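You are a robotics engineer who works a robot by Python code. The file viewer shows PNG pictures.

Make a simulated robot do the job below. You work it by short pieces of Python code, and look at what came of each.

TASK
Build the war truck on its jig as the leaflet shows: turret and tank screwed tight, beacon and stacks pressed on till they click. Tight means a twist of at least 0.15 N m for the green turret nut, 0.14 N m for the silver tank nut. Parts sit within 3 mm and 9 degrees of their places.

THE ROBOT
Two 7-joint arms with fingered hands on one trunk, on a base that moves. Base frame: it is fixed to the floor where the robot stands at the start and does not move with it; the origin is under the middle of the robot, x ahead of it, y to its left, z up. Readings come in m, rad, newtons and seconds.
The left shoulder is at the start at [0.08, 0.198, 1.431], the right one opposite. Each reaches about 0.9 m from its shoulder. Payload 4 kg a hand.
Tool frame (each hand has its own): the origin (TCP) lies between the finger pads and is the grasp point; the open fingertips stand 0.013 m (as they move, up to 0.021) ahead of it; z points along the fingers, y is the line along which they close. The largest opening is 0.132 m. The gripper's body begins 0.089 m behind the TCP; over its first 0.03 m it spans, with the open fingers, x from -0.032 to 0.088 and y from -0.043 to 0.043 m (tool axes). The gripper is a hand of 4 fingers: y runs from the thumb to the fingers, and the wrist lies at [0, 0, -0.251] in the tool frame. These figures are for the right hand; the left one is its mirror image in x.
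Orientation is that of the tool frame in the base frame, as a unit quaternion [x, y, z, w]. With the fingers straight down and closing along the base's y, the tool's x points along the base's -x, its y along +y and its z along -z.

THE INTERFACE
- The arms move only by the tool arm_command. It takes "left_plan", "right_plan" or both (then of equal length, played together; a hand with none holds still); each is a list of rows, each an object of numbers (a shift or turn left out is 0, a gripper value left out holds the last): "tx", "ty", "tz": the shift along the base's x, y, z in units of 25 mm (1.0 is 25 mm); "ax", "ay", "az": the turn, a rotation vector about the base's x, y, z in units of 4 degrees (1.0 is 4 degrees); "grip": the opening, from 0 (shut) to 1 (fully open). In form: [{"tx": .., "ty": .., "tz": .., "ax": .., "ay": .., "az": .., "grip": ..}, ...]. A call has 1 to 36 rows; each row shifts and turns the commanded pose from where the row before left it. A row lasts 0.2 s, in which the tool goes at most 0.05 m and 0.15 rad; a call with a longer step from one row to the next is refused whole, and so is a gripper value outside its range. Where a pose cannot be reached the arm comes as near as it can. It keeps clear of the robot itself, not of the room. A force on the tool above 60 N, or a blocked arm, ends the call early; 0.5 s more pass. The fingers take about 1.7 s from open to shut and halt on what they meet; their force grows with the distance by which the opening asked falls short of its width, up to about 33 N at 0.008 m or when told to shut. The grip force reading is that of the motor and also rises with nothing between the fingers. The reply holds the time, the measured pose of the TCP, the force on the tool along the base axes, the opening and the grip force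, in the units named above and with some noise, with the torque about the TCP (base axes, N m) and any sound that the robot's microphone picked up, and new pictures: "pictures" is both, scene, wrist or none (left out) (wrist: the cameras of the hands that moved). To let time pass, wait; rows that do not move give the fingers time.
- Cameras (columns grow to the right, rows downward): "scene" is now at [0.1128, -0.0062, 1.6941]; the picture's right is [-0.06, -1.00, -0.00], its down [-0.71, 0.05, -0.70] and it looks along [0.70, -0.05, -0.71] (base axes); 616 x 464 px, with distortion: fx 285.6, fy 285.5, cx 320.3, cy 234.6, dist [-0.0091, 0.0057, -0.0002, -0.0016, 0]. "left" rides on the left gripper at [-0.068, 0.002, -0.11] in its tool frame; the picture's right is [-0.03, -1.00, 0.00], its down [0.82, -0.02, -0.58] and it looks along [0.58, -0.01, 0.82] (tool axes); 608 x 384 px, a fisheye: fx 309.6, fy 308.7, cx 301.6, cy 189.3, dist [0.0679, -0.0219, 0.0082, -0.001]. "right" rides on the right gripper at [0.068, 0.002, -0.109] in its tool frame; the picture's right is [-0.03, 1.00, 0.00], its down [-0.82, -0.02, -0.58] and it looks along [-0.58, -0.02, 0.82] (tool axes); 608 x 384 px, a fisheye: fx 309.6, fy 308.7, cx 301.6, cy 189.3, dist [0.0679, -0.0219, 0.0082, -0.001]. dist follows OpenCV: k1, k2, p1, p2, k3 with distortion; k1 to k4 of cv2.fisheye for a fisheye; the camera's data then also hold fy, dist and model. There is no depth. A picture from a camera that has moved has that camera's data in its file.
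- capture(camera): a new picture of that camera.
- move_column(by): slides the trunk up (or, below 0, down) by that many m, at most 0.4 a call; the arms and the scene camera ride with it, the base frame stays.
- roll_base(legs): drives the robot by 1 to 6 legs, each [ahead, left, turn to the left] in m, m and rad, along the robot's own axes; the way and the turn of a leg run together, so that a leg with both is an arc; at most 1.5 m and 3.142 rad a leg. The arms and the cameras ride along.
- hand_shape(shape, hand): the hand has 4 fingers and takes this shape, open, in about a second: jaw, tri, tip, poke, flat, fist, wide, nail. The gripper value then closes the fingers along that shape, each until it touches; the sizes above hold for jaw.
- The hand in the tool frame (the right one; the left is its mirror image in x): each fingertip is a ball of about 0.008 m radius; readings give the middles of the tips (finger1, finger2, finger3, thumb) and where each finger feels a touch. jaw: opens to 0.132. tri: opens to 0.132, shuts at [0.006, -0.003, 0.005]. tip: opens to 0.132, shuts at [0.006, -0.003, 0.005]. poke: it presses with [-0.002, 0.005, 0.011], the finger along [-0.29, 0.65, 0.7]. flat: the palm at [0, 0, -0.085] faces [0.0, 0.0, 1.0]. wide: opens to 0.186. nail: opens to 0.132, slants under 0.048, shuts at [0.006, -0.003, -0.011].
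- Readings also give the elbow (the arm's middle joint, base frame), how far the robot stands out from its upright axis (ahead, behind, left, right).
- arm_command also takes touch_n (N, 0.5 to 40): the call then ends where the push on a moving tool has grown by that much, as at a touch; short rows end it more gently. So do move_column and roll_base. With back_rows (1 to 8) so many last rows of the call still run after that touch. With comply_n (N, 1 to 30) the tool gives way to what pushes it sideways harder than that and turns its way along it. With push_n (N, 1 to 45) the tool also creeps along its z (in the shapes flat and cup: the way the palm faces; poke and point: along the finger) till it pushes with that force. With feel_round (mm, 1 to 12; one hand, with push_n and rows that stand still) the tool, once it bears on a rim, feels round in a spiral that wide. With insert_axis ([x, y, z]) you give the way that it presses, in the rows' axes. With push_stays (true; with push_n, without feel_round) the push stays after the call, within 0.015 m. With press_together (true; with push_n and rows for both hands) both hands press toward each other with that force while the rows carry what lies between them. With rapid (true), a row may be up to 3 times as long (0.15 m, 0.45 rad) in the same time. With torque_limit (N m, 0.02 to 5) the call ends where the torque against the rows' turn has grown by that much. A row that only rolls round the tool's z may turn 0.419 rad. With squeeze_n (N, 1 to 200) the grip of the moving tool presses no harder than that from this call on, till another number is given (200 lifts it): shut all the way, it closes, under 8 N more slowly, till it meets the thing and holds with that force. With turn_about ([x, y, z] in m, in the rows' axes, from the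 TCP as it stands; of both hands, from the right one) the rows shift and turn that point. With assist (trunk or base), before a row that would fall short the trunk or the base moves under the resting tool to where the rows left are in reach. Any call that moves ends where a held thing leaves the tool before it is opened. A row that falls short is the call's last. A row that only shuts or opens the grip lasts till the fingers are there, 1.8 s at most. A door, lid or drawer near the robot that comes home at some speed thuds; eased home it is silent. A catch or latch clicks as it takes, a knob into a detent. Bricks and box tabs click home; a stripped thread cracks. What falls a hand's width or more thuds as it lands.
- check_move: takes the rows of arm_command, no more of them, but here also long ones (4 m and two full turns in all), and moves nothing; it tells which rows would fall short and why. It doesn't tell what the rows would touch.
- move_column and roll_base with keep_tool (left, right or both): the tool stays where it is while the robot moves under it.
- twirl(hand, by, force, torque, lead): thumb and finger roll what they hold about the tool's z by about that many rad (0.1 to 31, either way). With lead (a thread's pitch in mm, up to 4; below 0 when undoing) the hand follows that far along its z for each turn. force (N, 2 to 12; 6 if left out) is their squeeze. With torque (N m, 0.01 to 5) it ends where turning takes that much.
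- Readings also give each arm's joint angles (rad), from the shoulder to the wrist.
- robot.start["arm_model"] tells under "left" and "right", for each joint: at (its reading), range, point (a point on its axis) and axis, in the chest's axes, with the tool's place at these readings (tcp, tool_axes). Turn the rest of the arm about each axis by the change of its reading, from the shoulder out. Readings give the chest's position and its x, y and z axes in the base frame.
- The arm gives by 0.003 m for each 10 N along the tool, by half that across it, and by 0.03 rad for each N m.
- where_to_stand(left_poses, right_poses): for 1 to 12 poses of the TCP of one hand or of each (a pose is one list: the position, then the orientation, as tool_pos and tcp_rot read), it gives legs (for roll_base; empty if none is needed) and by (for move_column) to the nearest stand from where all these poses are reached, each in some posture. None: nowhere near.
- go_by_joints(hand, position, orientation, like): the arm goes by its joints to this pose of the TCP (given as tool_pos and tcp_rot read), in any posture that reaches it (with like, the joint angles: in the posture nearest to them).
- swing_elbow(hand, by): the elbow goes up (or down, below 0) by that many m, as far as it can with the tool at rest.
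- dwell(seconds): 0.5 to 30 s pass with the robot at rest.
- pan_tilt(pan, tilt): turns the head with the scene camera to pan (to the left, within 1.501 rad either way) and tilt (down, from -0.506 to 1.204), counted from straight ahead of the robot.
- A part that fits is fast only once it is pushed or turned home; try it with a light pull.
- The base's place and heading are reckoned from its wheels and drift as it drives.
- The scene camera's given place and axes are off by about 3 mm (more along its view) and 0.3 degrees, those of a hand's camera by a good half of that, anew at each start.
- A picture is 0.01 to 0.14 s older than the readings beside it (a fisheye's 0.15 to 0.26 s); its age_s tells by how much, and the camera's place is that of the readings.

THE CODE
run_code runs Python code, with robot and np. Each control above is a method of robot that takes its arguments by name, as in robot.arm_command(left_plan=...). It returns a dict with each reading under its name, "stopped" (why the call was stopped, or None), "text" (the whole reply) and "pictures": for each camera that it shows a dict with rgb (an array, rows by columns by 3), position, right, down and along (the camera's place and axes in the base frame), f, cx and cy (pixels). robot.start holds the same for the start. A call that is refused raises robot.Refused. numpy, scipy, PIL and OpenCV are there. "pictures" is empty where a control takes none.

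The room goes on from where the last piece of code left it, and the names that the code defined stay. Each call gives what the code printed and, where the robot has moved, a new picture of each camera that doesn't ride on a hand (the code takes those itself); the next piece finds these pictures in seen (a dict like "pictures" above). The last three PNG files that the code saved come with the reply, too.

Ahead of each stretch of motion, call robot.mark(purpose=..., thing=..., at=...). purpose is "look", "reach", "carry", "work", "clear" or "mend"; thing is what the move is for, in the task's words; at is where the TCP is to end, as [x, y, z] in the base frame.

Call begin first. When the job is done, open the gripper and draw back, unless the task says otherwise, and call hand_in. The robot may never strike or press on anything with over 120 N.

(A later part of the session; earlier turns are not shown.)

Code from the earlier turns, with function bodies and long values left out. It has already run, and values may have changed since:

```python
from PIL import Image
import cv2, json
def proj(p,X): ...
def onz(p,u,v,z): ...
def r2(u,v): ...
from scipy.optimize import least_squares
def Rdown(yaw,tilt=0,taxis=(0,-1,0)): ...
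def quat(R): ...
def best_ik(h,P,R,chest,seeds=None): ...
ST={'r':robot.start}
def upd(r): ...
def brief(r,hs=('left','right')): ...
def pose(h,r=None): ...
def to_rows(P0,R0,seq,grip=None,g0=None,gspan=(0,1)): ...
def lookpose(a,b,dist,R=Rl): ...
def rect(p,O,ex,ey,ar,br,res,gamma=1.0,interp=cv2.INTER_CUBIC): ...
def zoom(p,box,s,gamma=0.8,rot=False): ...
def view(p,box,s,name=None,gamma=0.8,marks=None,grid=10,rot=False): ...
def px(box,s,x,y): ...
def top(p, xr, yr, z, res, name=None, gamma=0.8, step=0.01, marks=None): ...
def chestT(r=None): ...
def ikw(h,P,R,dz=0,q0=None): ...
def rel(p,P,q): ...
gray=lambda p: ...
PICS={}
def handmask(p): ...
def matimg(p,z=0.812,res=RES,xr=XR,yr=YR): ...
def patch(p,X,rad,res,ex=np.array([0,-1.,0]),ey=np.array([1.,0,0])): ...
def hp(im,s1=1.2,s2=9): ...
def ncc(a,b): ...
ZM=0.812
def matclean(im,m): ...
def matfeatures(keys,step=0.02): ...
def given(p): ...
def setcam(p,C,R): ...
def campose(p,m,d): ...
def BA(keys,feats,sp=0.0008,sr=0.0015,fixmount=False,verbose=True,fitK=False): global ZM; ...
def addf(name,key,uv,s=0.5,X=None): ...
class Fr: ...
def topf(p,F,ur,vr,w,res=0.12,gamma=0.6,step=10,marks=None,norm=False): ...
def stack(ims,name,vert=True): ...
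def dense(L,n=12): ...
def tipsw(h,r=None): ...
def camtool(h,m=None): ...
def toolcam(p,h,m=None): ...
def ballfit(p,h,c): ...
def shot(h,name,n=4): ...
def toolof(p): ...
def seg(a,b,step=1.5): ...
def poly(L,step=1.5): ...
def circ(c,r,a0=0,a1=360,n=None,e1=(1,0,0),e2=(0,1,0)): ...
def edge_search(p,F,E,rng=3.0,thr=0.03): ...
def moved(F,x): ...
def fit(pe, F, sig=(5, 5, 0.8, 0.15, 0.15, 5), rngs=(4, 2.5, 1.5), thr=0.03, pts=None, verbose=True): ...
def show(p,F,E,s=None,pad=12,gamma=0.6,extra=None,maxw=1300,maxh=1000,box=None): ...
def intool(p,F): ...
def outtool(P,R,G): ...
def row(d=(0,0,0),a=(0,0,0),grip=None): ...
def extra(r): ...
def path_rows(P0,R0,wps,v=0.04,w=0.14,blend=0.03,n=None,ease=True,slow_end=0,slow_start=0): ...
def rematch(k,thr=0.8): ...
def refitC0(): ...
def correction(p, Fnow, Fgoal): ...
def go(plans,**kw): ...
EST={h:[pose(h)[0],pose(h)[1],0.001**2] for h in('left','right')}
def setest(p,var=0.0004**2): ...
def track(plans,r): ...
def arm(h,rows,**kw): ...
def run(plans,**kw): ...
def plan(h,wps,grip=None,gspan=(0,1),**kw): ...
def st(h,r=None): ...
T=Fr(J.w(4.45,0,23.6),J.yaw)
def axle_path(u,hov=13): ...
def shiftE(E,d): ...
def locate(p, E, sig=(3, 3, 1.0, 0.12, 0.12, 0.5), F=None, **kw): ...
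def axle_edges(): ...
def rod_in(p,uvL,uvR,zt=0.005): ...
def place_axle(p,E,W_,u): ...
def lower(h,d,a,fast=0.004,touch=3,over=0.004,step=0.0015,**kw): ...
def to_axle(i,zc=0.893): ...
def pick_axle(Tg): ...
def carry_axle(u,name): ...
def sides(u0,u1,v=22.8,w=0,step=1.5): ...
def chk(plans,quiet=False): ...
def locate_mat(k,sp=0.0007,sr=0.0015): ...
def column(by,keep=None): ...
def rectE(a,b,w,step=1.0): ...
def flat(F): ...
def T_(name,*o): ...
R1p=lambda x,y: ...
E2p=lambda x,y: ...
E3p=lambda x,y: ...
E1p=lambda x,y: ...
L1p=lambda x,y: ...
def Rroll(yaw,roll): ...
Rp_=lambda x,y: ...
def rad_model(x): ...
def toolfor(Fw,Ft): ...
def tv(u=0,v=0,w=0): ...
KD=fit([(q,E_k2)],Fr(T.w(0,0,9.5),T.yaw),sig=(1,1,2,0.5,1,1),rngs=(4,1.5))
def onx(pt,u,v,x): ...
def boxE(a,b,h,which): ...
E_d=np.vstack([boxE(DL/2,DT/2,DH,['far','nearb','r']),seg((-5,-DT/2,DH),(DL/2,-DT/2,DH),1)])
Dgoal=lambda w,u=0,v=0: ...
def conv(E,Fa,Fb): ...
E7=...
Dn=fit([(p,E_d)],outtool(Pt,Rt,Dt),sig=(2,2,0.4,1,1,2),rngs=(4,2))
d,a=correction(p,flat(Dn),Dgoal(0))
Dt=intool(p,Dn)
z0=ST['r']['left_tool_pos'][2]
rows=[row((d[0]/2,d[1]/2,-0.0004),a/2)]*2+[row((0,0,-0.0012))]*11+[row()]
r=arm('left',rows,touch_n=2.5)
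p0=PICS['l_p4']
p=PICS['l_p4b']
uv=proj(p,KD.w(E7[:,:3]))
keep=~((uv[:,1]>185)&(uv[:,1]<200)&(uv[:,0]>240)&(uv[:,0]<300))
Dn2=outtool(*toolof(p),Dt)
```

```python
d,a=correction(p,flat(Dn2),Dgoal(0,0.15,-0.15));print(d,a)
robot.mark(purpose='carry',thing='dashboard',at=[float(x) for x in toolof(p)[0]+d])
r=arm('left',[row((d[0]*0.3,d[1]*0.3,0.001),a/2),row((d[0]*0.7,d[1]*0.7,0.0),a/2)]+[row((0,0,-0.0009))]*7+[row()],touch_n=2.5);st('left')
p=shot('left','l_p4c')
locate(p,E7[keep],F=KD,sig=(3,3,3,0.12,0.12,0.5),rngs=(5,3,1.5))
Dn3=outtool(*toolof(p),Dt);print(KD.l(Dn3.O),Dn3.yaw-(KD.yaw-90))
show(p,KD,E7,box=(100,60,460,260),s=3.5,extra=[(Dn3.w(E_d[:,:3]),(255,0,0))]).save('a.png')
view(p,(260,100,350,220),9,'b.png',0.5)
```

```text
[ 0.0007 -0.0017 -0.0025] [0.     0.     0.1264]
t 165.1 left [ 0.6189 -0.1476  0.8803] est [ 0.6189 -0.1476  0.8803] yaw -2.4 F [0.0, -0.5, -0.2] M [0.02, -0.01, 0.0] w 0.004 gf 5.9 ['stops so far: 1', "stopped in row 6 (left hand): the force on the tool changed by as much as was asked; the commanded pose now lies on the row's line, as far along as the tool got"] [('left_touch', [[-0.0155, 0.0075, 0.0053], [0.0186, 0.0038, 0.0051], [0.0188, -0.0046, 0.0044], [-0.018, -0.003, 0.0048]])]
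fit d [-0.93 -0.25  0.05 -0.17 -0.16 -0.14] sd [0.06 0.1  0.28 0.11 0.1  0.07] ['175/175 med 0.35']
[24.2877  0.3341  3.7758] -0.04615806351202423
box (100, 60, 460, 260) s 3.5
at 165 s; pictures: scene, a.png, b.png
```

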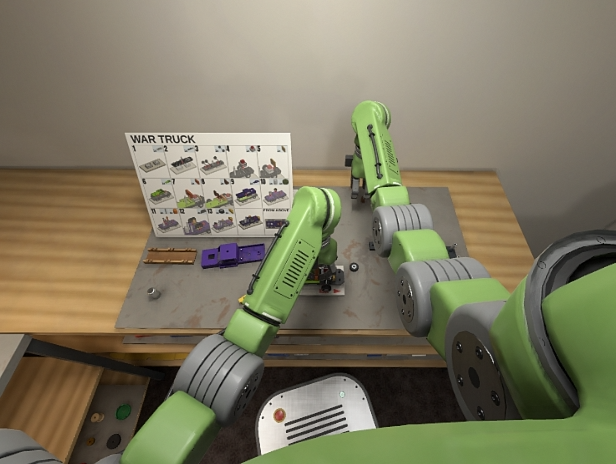

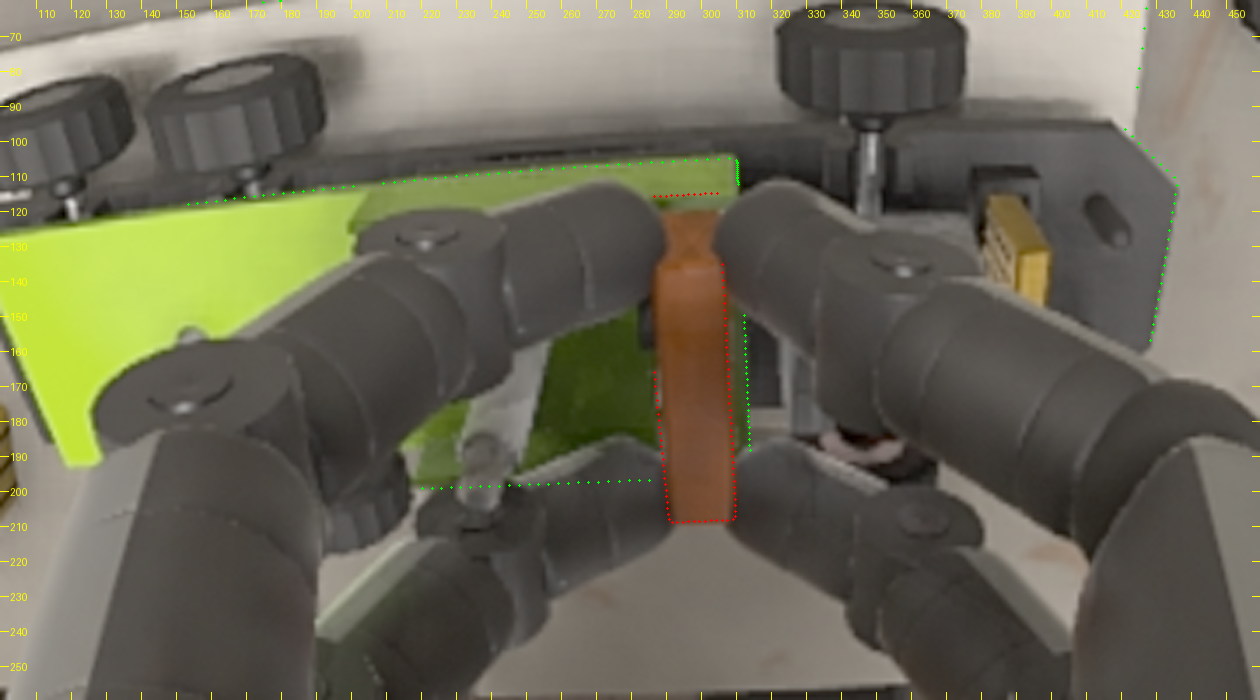

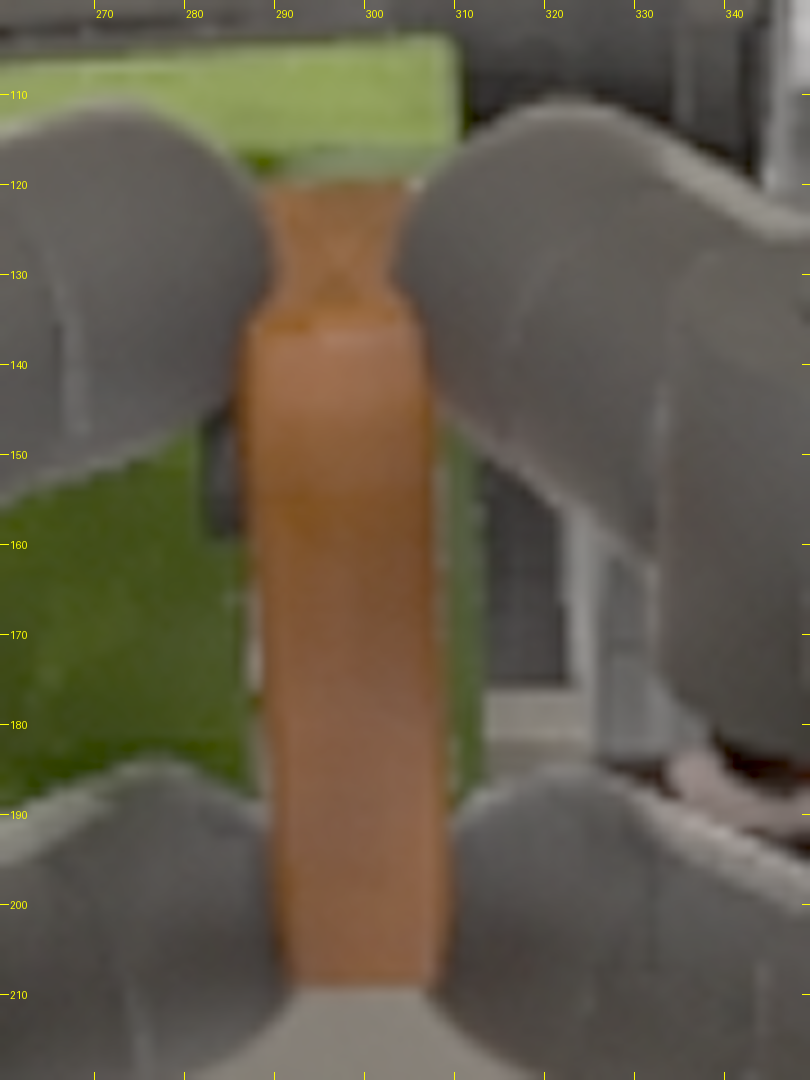

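```python
ims=[]
for k in ['r_p1c','r_p2i','r_p3c','l_p4']:
    q=PICS[k];uv=proj(q,T.w(45,0,22))[0];print(k,uv,T.l(q['position']))
    b=(int(uv[0]-60),max(0,int(uv[1]-55)),int(uv[0]+60),int(uv[1]+55))
    ims.append(view(q,b,5,None,0.55))
stack([stack(ims[:2],None,False),stack(ims[2:],None,False)],'a.png')
for k in ['r_en1','r_en2','r_en3','r_en4']:
    print(k,PICS[k]['position'])
stack([Image.fromarray(PICS[k]['rgb'].astype(np.uint8)) for k in ['r_en2','r_en3','r_en4']],'b.png')
```

```text
r_p1c [299.489  134.8272] [ 98.1246  -2.5895 134.233 ]
r_p2i [298.1548  69.1372] [ 17.9372  10.3216 131.369 ]
r_p3c [304.9128 238.6811] [-62.121   -1.6962 129.3388]
l_p4 [337.8643 149.2537] [ 29.1645  72.1818 155.9078]
r_en1 [ 0.5987 -0.2208  1.0192]
r_en2 [ 0.5403 -0.4534  0.9784]
r_en3 [ 0.554  -0.4506  0.9807]
r_en4 [ 0.5541 -0.4507  0.9402]
at 165 s; pictures: a.png, b.png
```

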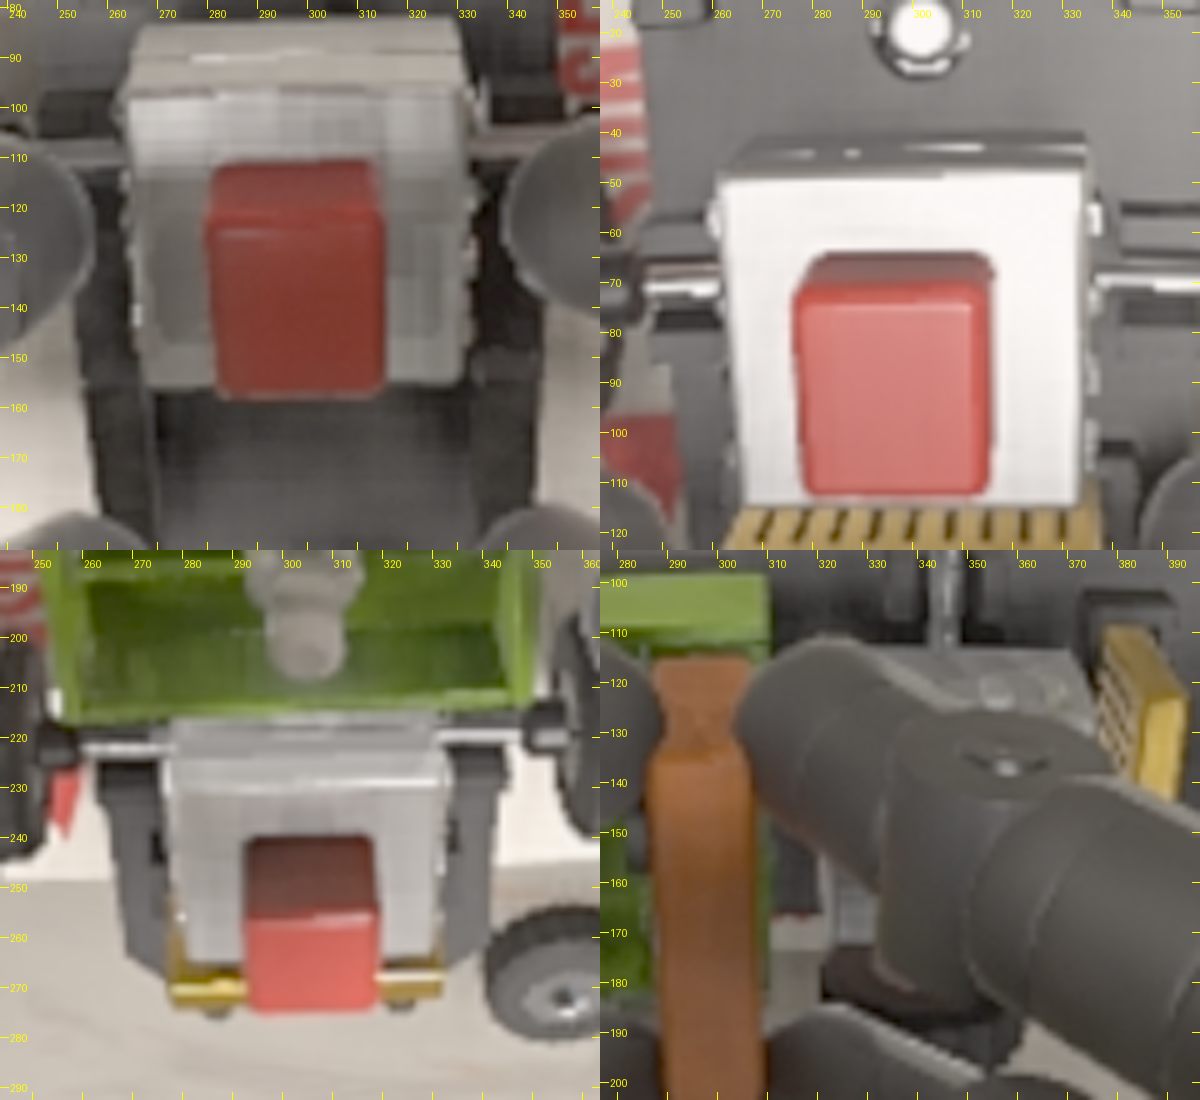

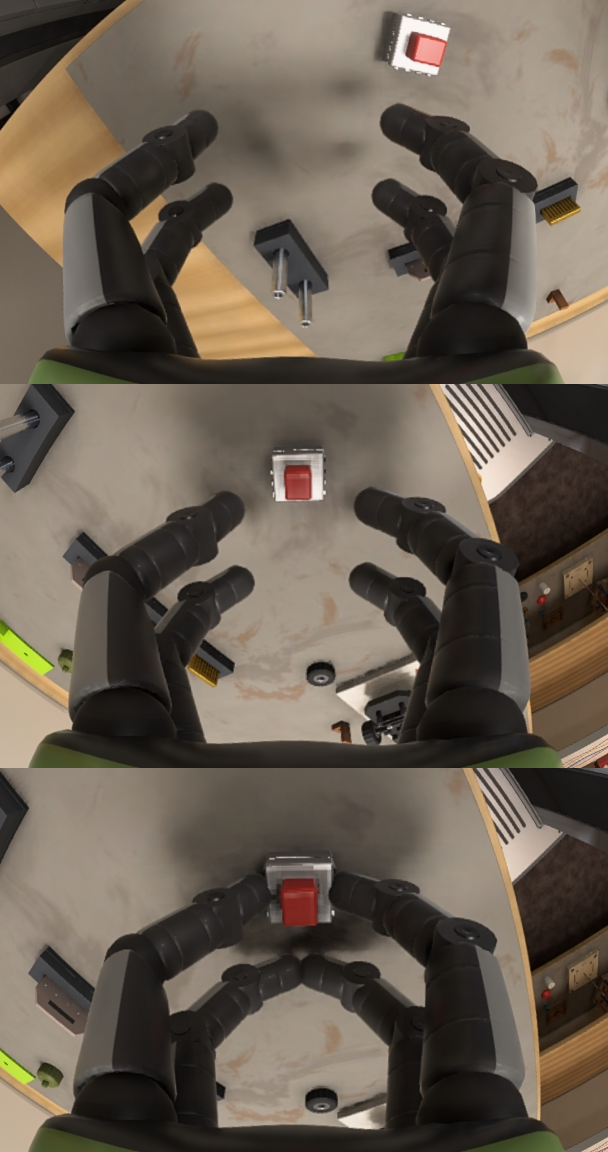

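```python
stack([Image.fromarray(PICS[k]['rgb'].astype(np.uint8)) for k in ['r_k0','r_k1','r_k2']],'b.png')
q=PICS['r_p3c'];view(q,(235,120,370,230),8,'a.png',0.5,marks=[(KD.w([(19.6,-19.7,0),(19.6,19.7,0)]),(255,0,0)),(KD.w([(19.6,-19.7,4),(19.6,19.7,4)]),(255,0,255)),(KD.w([(29.3,-19.7,0),(29.3,19.7,0)]),(0,0,255)),(KD.w([(29.3,-19.7,10.5),(29.3,19.7,10.5)]),(0,255,255))])
```

```text
at 165 s; pictures: b.png, a.png
```

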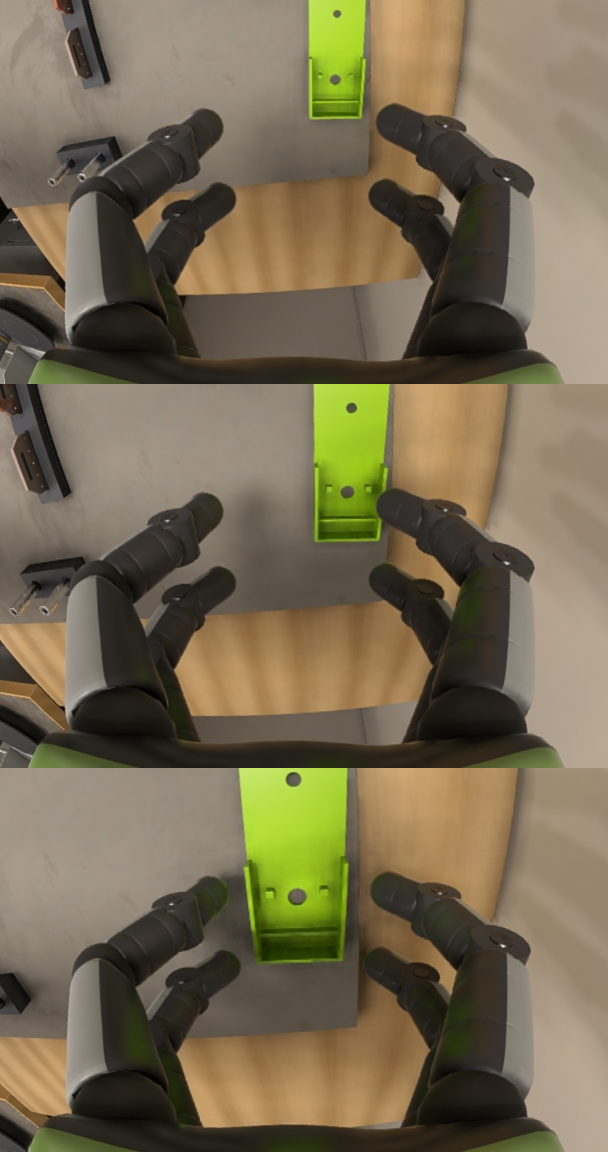

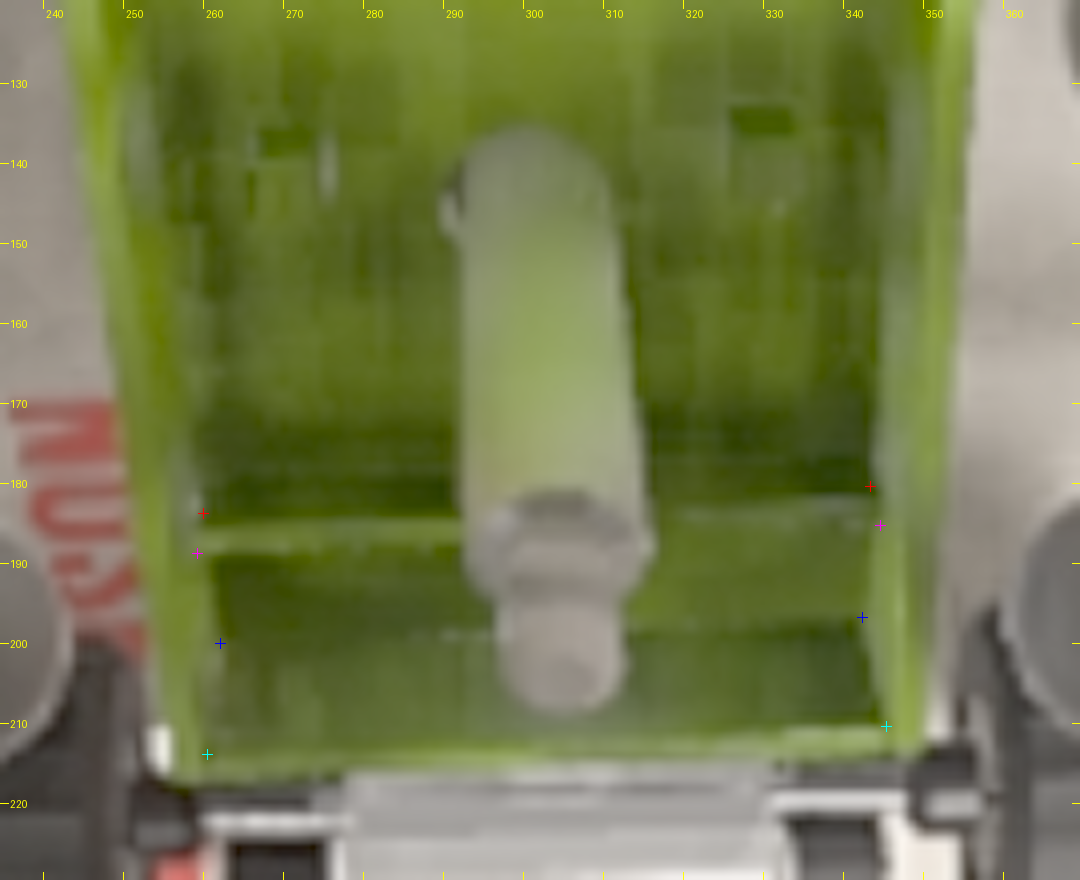

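```python
def patchtrack(p0,p1,uv,w,F=KD,rad=7,res=0.35):
    # point on the local plane w seen at uv in p0; find it in p1
    X=onz(p0,uv[0],uv[1],F.w(0,0,w)[2]);out=[]
    def pt(p,X,r):
        g=np.arange(-r,r+1e-6,res)/1000;G=X+g[None,:,None]*F.R[:,0]+g[:,None,None]*F.R[:,1]
        q=proj(p,G.reshape(-1,3)).reshape(len(g),len(g),2).astype(np.float32)
        return cv2.remap(np.sqrt(p['rgb'].astype(np.float32)),q[...,0],q[...,1],cv2.INTER_CUBIC)
    m=8;a=pt(p0,X,rad);b=pt(p1,X,rad+m*res)
    c=cv2.matchTemplate(b,a,cv2.TM_CCOEFF_NORMED);i,j=np.unravel_index(c.argmax(),c.shape)
    if not(0<i<c.shape[0]-1 and 0<j<c.shape[1]-1): return None
    di=.5*(c[i-1,j]-c[i+1,j])/(c[i-1,j]-2*c[i,j]+c[i+1,j]);dj=.5*(c[i,j-1]-c[i,j+1])/(c[i,j-1]-2*c[i,j]+c[i,j+1])
    Y=X+((j+dj-m)*F.R[:,0]+(i+di-m)*F.R[:,1])*res/1000
    return X,proj(p1,Y)[0],c[i,j]
p0=PICS['l_p4']
feats=[((101,117),0),((126,104),-7),((178,100),-7),((346,92),-7),((410,114),-3),((427,108),-9.3),((409,92),-9.3),((376,104),-5),((309,99),0),((95,85),0),((195,72),0),((325,80),-2),((370,80),-2)]
for k in ['l_p4b','l_p4c']:
    p=PICS[k];L=[patchtrack(p0,p,uv,w,rad=4.2) for uv,w in feats];L=[l for l in L if l and l[2]>0.85]
    print(k,len(L),np.round([l[2] for l in L],2))
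    uv=proj(p,KD.w(E7[:,:3]))
    locate(p,E7[keep],F=KD,sig=(3,3,3,0.12,0.12,0.5),rngs=(2,1.5),pts=[(p,KD.l(l[0]),l[1]) for l in L]*4)
    print(np.round([proj(p,l[0])[0]-l[1] for l in L],1).tolist())
    D=outtool(*toolof(p),Dt);print(KD.l(D.O),D.yaw-(KD.yaw-90),np.degrees(D.R[2]))
print(np.degrees(Dn.R[2]))
```

```text
l_p4b 13 [0.95 0.96 0.94 0.9  0.98 0.99 0.99 0.95 0.92 0.9  0.97 0.99 0.99]
fit d [ 0.12 -0.18 -0.47 -0.18 -0.02  0.08] sd [0.03 0.03 0.06 0.09 0.04 0.02] ['174/175 med 0.26']
[[-0.2, -0.6], [0.1, -0.1], [0.0, -0.1], [0.1, -0.5], [-0.0, -0.1], [-0.0, -0.5], [0.3, -0.1], [-0.1, -0.2], [0.6, 1.8], [0.2, -0.0], [-0.6, 0.2], [-0.1, 0.0], [-0.3, -0.1]]
[22.7185 -0.6641  2.9795] -0.20895330935925926 [-0.1657 -0.1842 57.2952]
l_p4c 13 [0.97 0.87 0.87 0.88 0.97 0.99 0.99 0.95 0.92 0.87 0.97 0.99 0.96]
fit d [-0.2   0.19  1.2  -0.38  0.21  0.07] sd [0.03 0.03 0.06 0.08 0.05 0.02] ['175/175 med 0.37']
[[-0.2, 0.5], [-0.0, -0.4], [0.2, 0.0], [0.2, -1.1], [0.1, -0.4], [0.2, -0.8], [0.2, -0.6], [-0.1, -0.5], [0.3, 2.0], [0.4, -0.9], [-0.5, -0.1], [0.1, -0.5], [-0.4, 2.1]]
[24.4807  0.0936  2.6678] -0.11002100038436424 [-0.4848 -0.0919 57.2937]
[ 0.0026 -0.0575 57.2958]
at 165 s; pictures: none, as the robot has not moved
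```

```python
p=PICS['l_p4c'];P,R=toolof(p);print(p['tips']);D=outtool(P,R,Dt)
tp=p['tips'] if np.abs(p['tips']).max()<0.2 else (p['tips']-p['tool'][0])@p['tool'][1]
TW=P+tp@R.T;print(KD.l(TW))
def ball(p,c,r=0.008):
    d=c-p['position'];d/=np.linalg.norm(d);e1=np.cross(d,[0,0,1.]);e1/=np.linalg.norm(e1);e2=np.cross(d,e1);a=np.linspace(0,2*np.pi,50)[:,None]
    return c+r*(np.cos(a)*e1+np.sin(a)*e2)
mk=[(ball(p,c),(255,255,0),1) for c in TW]
bx=lambda a,b,h:[[(-a,-b,0),(a,-b,0),(a,b,0),(-a,b,0),(-a,-b,0)],[(-a,-b,h),(a,-b,h),(a,b,h),(-a,b,h),(-a,-b,h)]]
mk+=[(D.w(L),(255,0,0),1) for L in bx(19.17,4.5,20.8)]
mk+=[(KD.w([(-19.8,v,10.5),(31.2,v,10.5)]),(0,0,255),1) for v in (19.7,22)]
view(p,(240,90,360,230),8,'a.png',0.5,marks=mk)
q=PICS['l_d3'];Image.fromarray(q['rgb'].astype(np.uint8)).resize((1216,768),Image.BICUBIC).save('b.png')
```

```text
[[-0.0181  0.0118  0.0054]
 [ 0.0185  0.0102  0.005 ]
 [ 0.018  -0.011   0.0049]
 [-0.0178 -0.0086  0.0052]]
[[ 15.2419  19.9611  20.267 ]
 [ 13.824  -16.6484  20.3788]
 [ 34.9934 -17.896   20.3994]
 [ 35.5484  17.9813  20.3847]]
at 165 s; pictures: a.png, b.png
```

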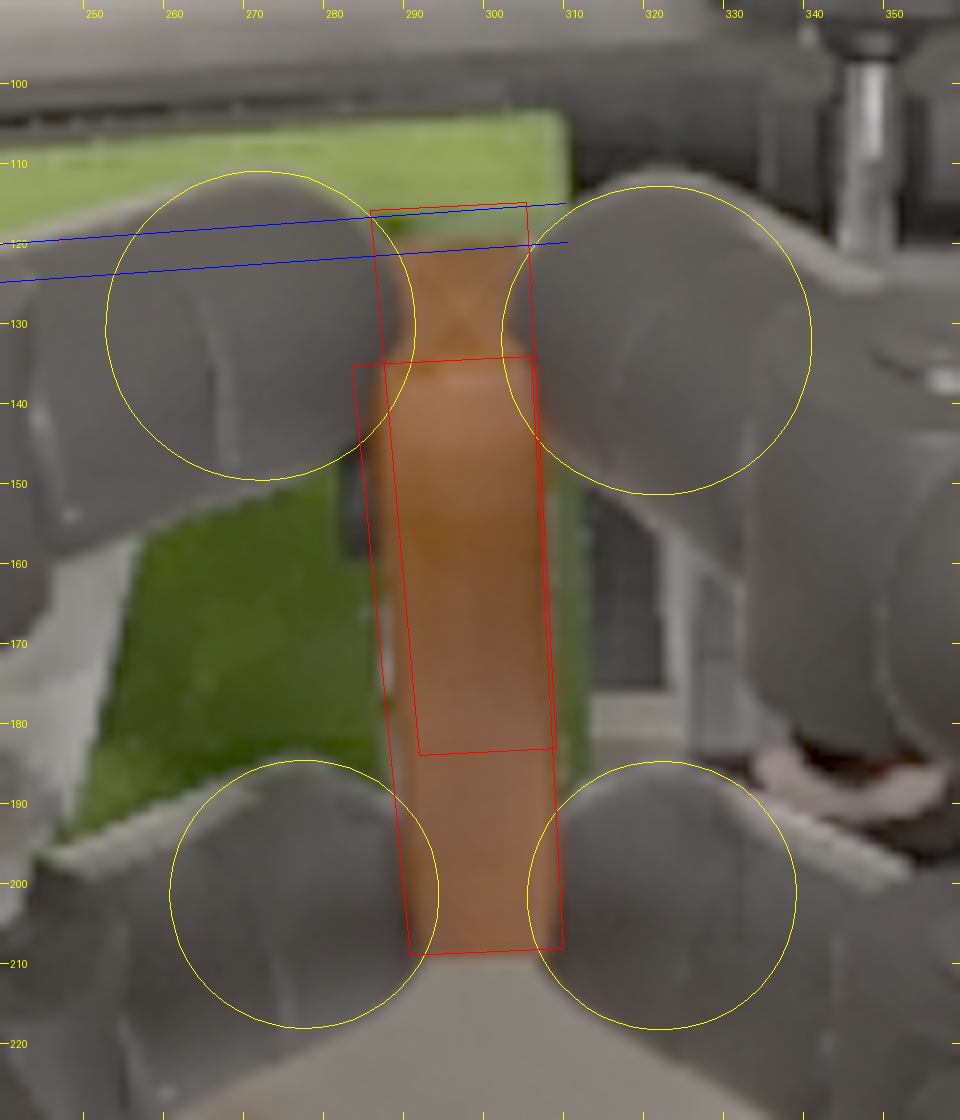

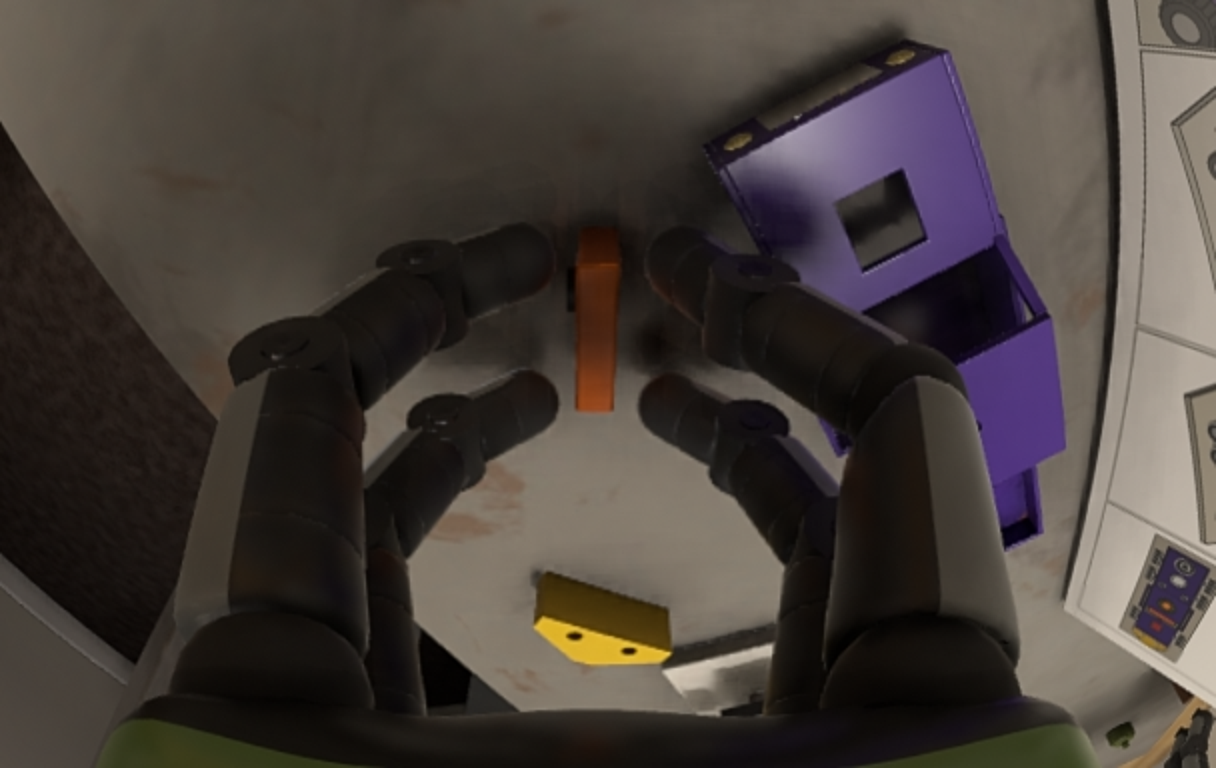

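```python
q=PICS['r_s1'];print(q['position'],toolof(q)[0])
view(q,(255,50,335,130),12,'a.png',0.55)
Image.fromarray(q['rgb'].astype(np.uint8)).resize((1216,768),Image.BICUBIC).save('b.png')
for k,v in PICS.items():
    for nm,X in (('A',(0.907,-0.285,0.822)),('B',(0.70,-0.145,0.822))):
        d=np.array(X)-v['position'];uv=proj(v,X)[0]
        if d@v['along']>0 and 5<uv[0]<600 and 5<uv[1]<378: print(k,nm,uv.round(),round(np.linalg.norm(d),3),end=' | ')
```

```text
[ 0.9028 -0.3351  0.9801] [ 0.906  -0.2684  0.8713]
R1 A [296. 267.] 0.476 | R1 B [448. 181.] 0.413 | LA A [ 54. 129.] 0.455 | r_hi B [388. 106.] 0.389 | l_hi A [390. 319.] 0.729 | l_hi B [301. 279.] 0.575 | r_ch1 B [434. 177.] 0.253 | l_ax1 B [300. 361.] 0.494 | r_ch2 B [476. 235.] 0.206 | r_ch3 B [481. 249.] 0.199 | r_j1 A [565. 277.] 0.396 | r_j1 B [437. 152.] 0.193 | r_j2 A [574. 284.] 0.392 | r_j2 B [449. 163.] 0.184 | l_ax2 B [300. 362.] 0.493 | r_en1 A [587. 181.] 0.372 | l_p1 A [530. 320.] 0.439 | l_p1 B [413. 236.] 0.23 | l_p1b A [535. 329.] 0.433 | l_p1b B [418. 250.] 0.22 | l_a2 A [396. 323.] 0.703 | l_a2 B [303. 310.] 0.525 | l_p2 A [542. 302.] 0.417 | l_p2 B [422. 200.] 0.209 | l_p2b A [548. 309.] 0.415 | l_p2b B [432. 210.] 0.203 | l_a3 A [388. 329.] 0.75 | l_a3 B [301. 317.] 0.573 | l_p3 A [582. 251.] 0.368 | l_p3 B [458.  66.] 0.178 | r_en2 A [557. 298.] 0.433 | l_p3b A [593. 255.] 0.363 | l_p3b B [473.  66.] 0.168 | l_d1 A [570. 311.] 0.599 | l_d1 B [457. 312.] 0.41 | r_en3 A [131. 333.] 0.421 | r_en3 B [339. 347.] 0.374 | r_en4 A [118. 363.] 0.407 | r_p1 B [168. 138.] 0.201 | r_p1b B [163. 141.] 0.194 | r_p1c B [163. 140.] 0.194 | r_r1 A [345. 306.] 0.267 | r_r2 A [342. 329.] 0.257 | r_r3 A [343. 327.] 0.257 | r_r4 A [347. 297.] 0.272 | r_p2 B [467.  14.] 0.181 | r_p2b B [468.  15.] 0.178 |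 r_p2c B [468.  19.] 0.178 | r_p2d B [467.  20.] 0.178 | r_p2e B [468.  20.] 0.178 | r_p2f B [462.  18.] 0.179 | r_p2g B [467.  14.] 0.175 | r_p2h B [473.  15.] 0.172 | r_p2i B [474.  15.] 0.171 | l_d2 A [579. 323.] 0.59 | l_d2 B [465. 329.] 0.397 | r_p3 A [542. 242.] 0.419 | r_p3 B [412. 120.] 0.234 | r_p3b A [564. 270.] 0.4 | r_p3b B [438. 151.] 0.195 | r_p3c A [564. 272.] 0.4 | r_p3c B [438. 152.] 0.195 | l_d3 A [590. 338.] 0.583 | l_d3 B [475. 352.] 0.386 | r_s1 A [296.  93.] 0.166 | r_s1 B [529. 255.] 0.32 | l_d4 A [591. 339.] 0.583 | l_d4 B [477. 353.] 0.386 |
at 165 s; pictures: a.png, b.png
```

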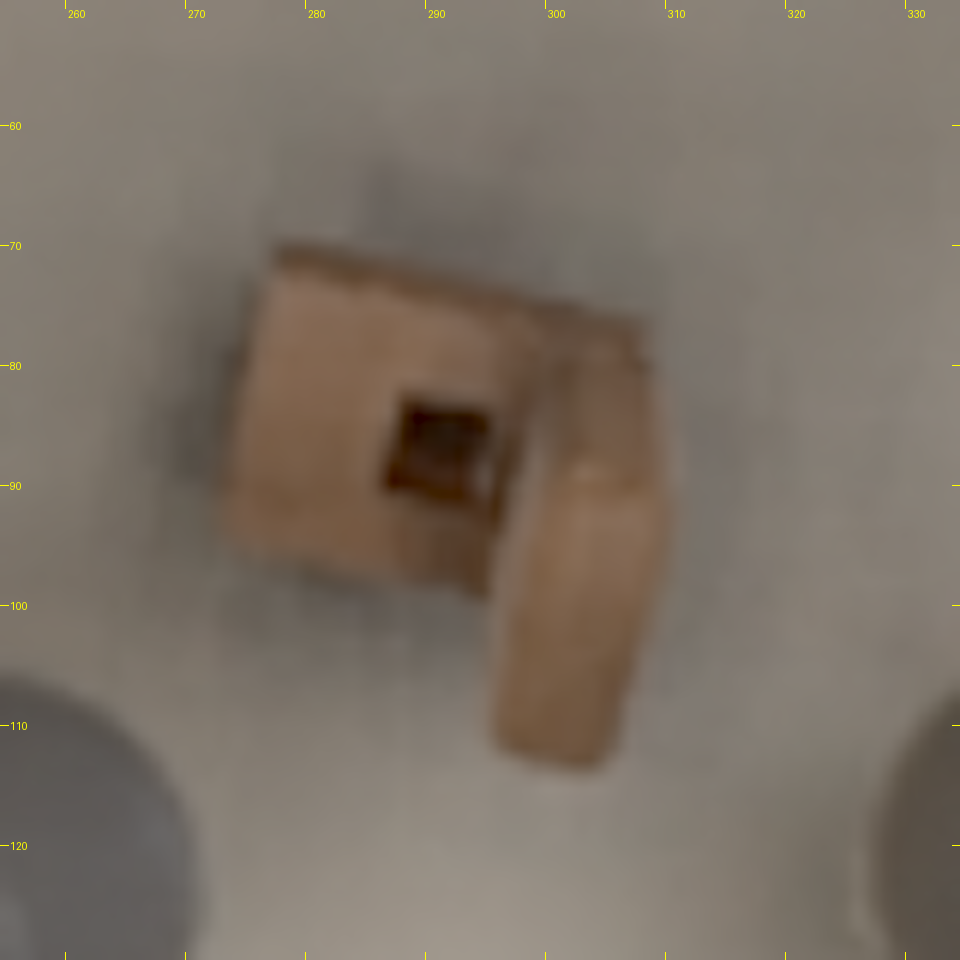

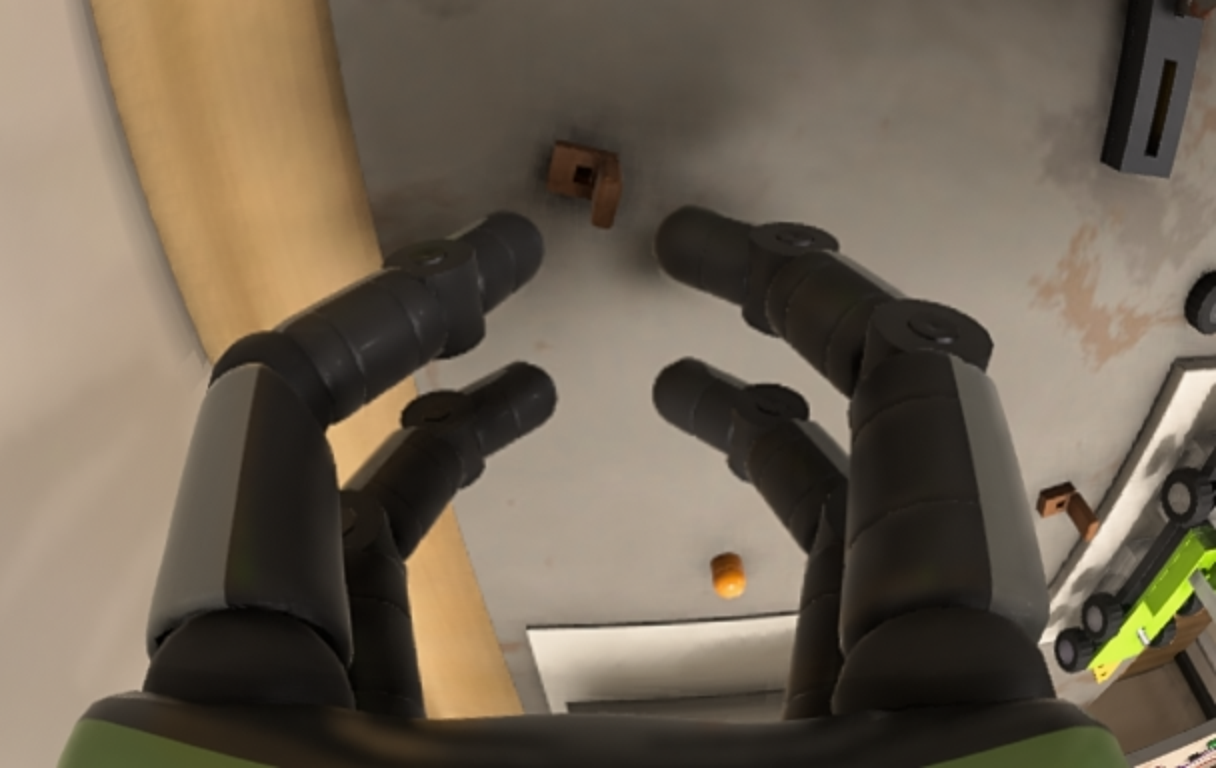

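```python
ims=[]
for k in ['r_j2','r_p3c','r_p1c','l_p3b','l_p2b','r_s1']:
    q=PICS[k];uv=proj(q,(0.70,-0.145,0.824))[0];b=(int(uv[0]-28),int(uv[1]-28),int(uv[0]+28),int(uv[1]+28));print(k,b,q['position'])
    ims.append(view(q,b,8,None,0.55))
stack([stack(ims[:3],None,False),stack(ims[3:],None,False)],'a.png')
```

```text
r_j2 (422, 136, 478, 192) [ 0.6166 -0.0632  0.9636]
r_p3c (411, 126, 467, 182) [ 0.6129 -0.0618  0.9751]
r_p1c (134, 113, 190, 169) [ 0.6182 -0.222   0.98  ]
l_p3b (446, 38, 502, 94) [ 0.6151 -0.1235  0.9658]
l_p2b (405, 183, 461, 239) [ 0.6108 -0.0315  0.965 ]
r_s1 (501, 228, 557, 284) [ 0.9028 -0.3351  0.9801]
at 165 s; pictures: a.png
```

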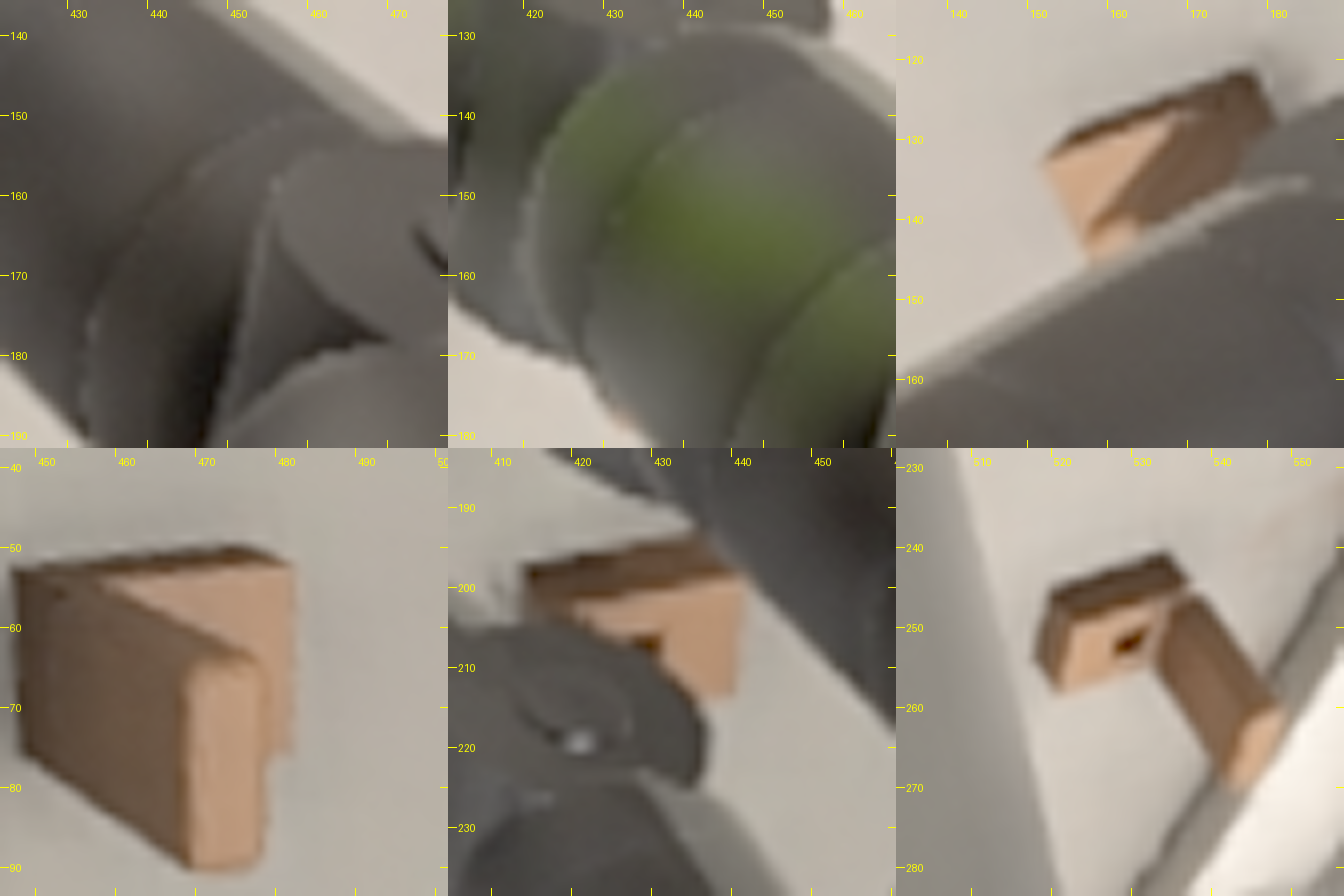

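```python
def seatP(m):
    a,b,c,t,e,h,s=m
    return dict(fr0=(a,-c,0),rr0=(-b,-c,0),fl0=(a,c,0),rl0=(-b,c,0),frt=(a,-c,t),flt=(a,c,t),jl=(-b+e,c,t),jr=(-b+e,-c,t),h1=(s,-s,t),h2=(-s,-s,t),h3=(-s,s,t),h4=(s,s,t),tfr=(-b+e,-c,h),trr=(-b,-c,h),tfl=(-b+e,c,h),trl=(-b,c,h))
obsA={'r_s1':dict(fr0=(277.5,69.7),rr0=(308,76.2),frt=(276.8,72.5),flt=(273,94.5),jl=(295.5,99.7),h1=(288,82.5),h2=(295.8,83.7),h3=(294.5,91.7),h4=(286.7,90.2),tfr=(300,88.5),trr=(310.5,90.5),tfl=(295.2,112.5),trl=(305.5,114.5))}
obsB={'l_p3b':dict(rl0=(447.1,52.6),fl0=(476.2,49.9),flt=(482.6,52.3),frt=(482.3,75.9),rr0=(448.3,75.6),trl=(468.8,64.3),tfl=(478.3,63.4),trr=(469.1,90.6),tfr=(478.7,90.3)),
      'r_s1':dict(fr0=(520.1,245.8),rr0=(534.3,240.6),fl0=(517.8,253.4),flt=(520.4,258.1),trr=(548.9,259.8),tfl=(542.1,269.7))}
def f(x):
    P=seatP(x[:7]);out=[]
    for ob,o in((obsA,7),(obsB,10)):
        for k,pts in ob.items():
            F=Fr((x[o]/1000,x[o+1]/1000,ZM),x[o+2])
            if ob is obsB and k=='r_s1': F=Fr(F.O+[x[13]/1000,x[14]/1000,0],F.yaw)
            for n,uv in pts.items(): out.append(proj(PICS[k],F.w(P[n]))[0]-uv)
    return np.concatenate(out+[x[13:15]/5])
s=least_squares(f,[9,8,6,5,5,23,2,907,-285,10,700,-145,0,0,0]);print(s.x.round(2),np.abs(s.fun).max().round(2),s.fun.std().round(2))
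SM=s.x[:7];SA=Fr((s.x[7]/1000,s.x[8]/1000,ZM),s.x[9]);SB=Fr((s.x[10]/1000,s.x[11]/1000,ZM),s.x[12])
def seatL(m):
    a,b,c,t,e,h,s=m;prof=[(a,0),(a,t),(-b+e,t),(-b+e,h),(-b,h),(-b,0),(a,0)]
    return [[(x,y,z) for x,z in prof] for y in(-c,c)]+[[(x,-c,z),(x,c,z)] for x,z in prof[:-1]]+[[(s,s,t),(s,-s,t),(-s,-s,t),(-s,s,t),(s,s,t)]]
stack([view(PICS['r_s1'],(262,60,322,120),10,None,0.55,marks=[(SA.w(L),(0,255,0),1) for L in seatL(SM)]),view(PICS['l_p3b'],(440,40,500,100),10,None,0.55,marks=[(SB.w(L),(0,255,0),1) for L in seatL(SM)])],'a.png',False)
print(T.l(SB.O))
```

```text
[   8.89    8.4     6.21    6.01    4.63   25.3     2.15  909.5  -287.2   -13.43  698.55 -145.96   15.89   -1.67    0.61] 1.04 0.42
[ 25.2298  80.6131 -32.9342]
at 165 s; pictures: a.png
```

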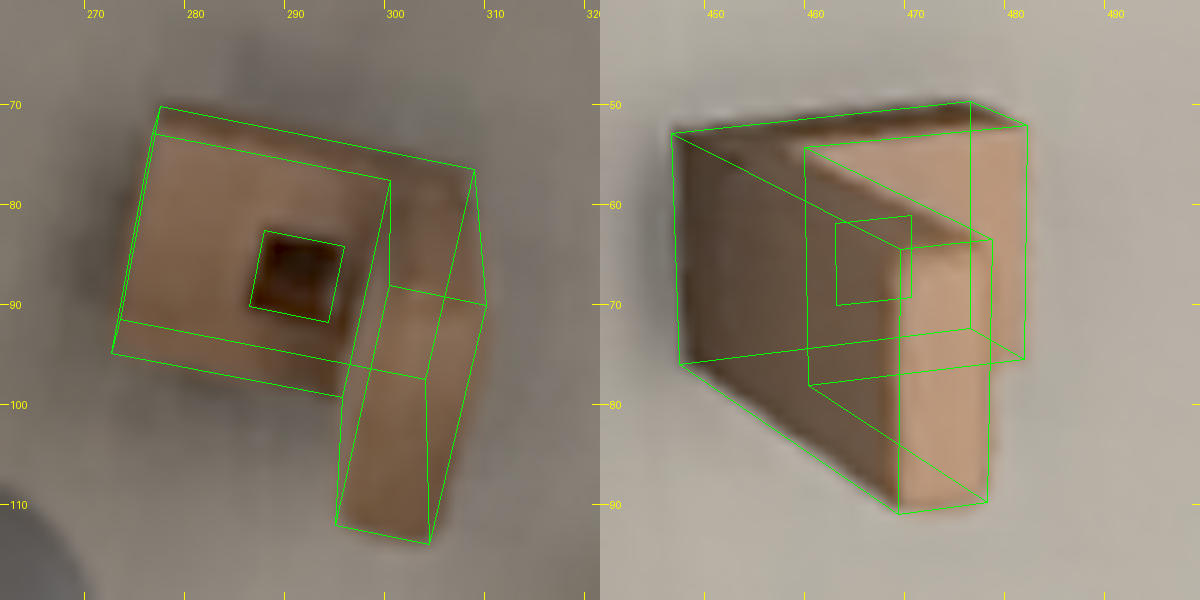

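```python
robot.mark(purpose='clear',thing='dashboard',at=[0.618,-0.149,0.93])
r=arm('left',[row(grip=0.016/0.132),row()]);st('left')
p=shot('left','l_p4d');locate(p,E7[keep],F=KD,sig=(3,3,3,0.12,0.12,0.5),rngs=(5,3,1.5))
bxl=lambda D,col:[(D.w(L),col,1) for L in bx(19.17,4.5,20.8)]
view(p,(240,90,360,230),7,'a.png',0.5,marks=bxl(Dgoal(0),(0,255,0))[1:])
view(p,(240,90,360,230),7,'b.png',0.5)
```

```text
t 166.5 left [ 0.6184 -0.1479  0.8799] est [ 0.6186 -0.1478  0.8801] yaw -2.4 F [-0.1, -0.1, -0.2] M [0.0, -0.02, -0.01] w 0.0147 gf 0.2 ['stops so far: 1'] []
fit d [-0.74 -0.33 -0.16 -0.07 -0.11 -0.19] sd [0.07 0.11 0.33 0.1  0.1  0.07] ['174/175 med 0.30']
at 167 s; pictures: scene, a.png, b.png
```

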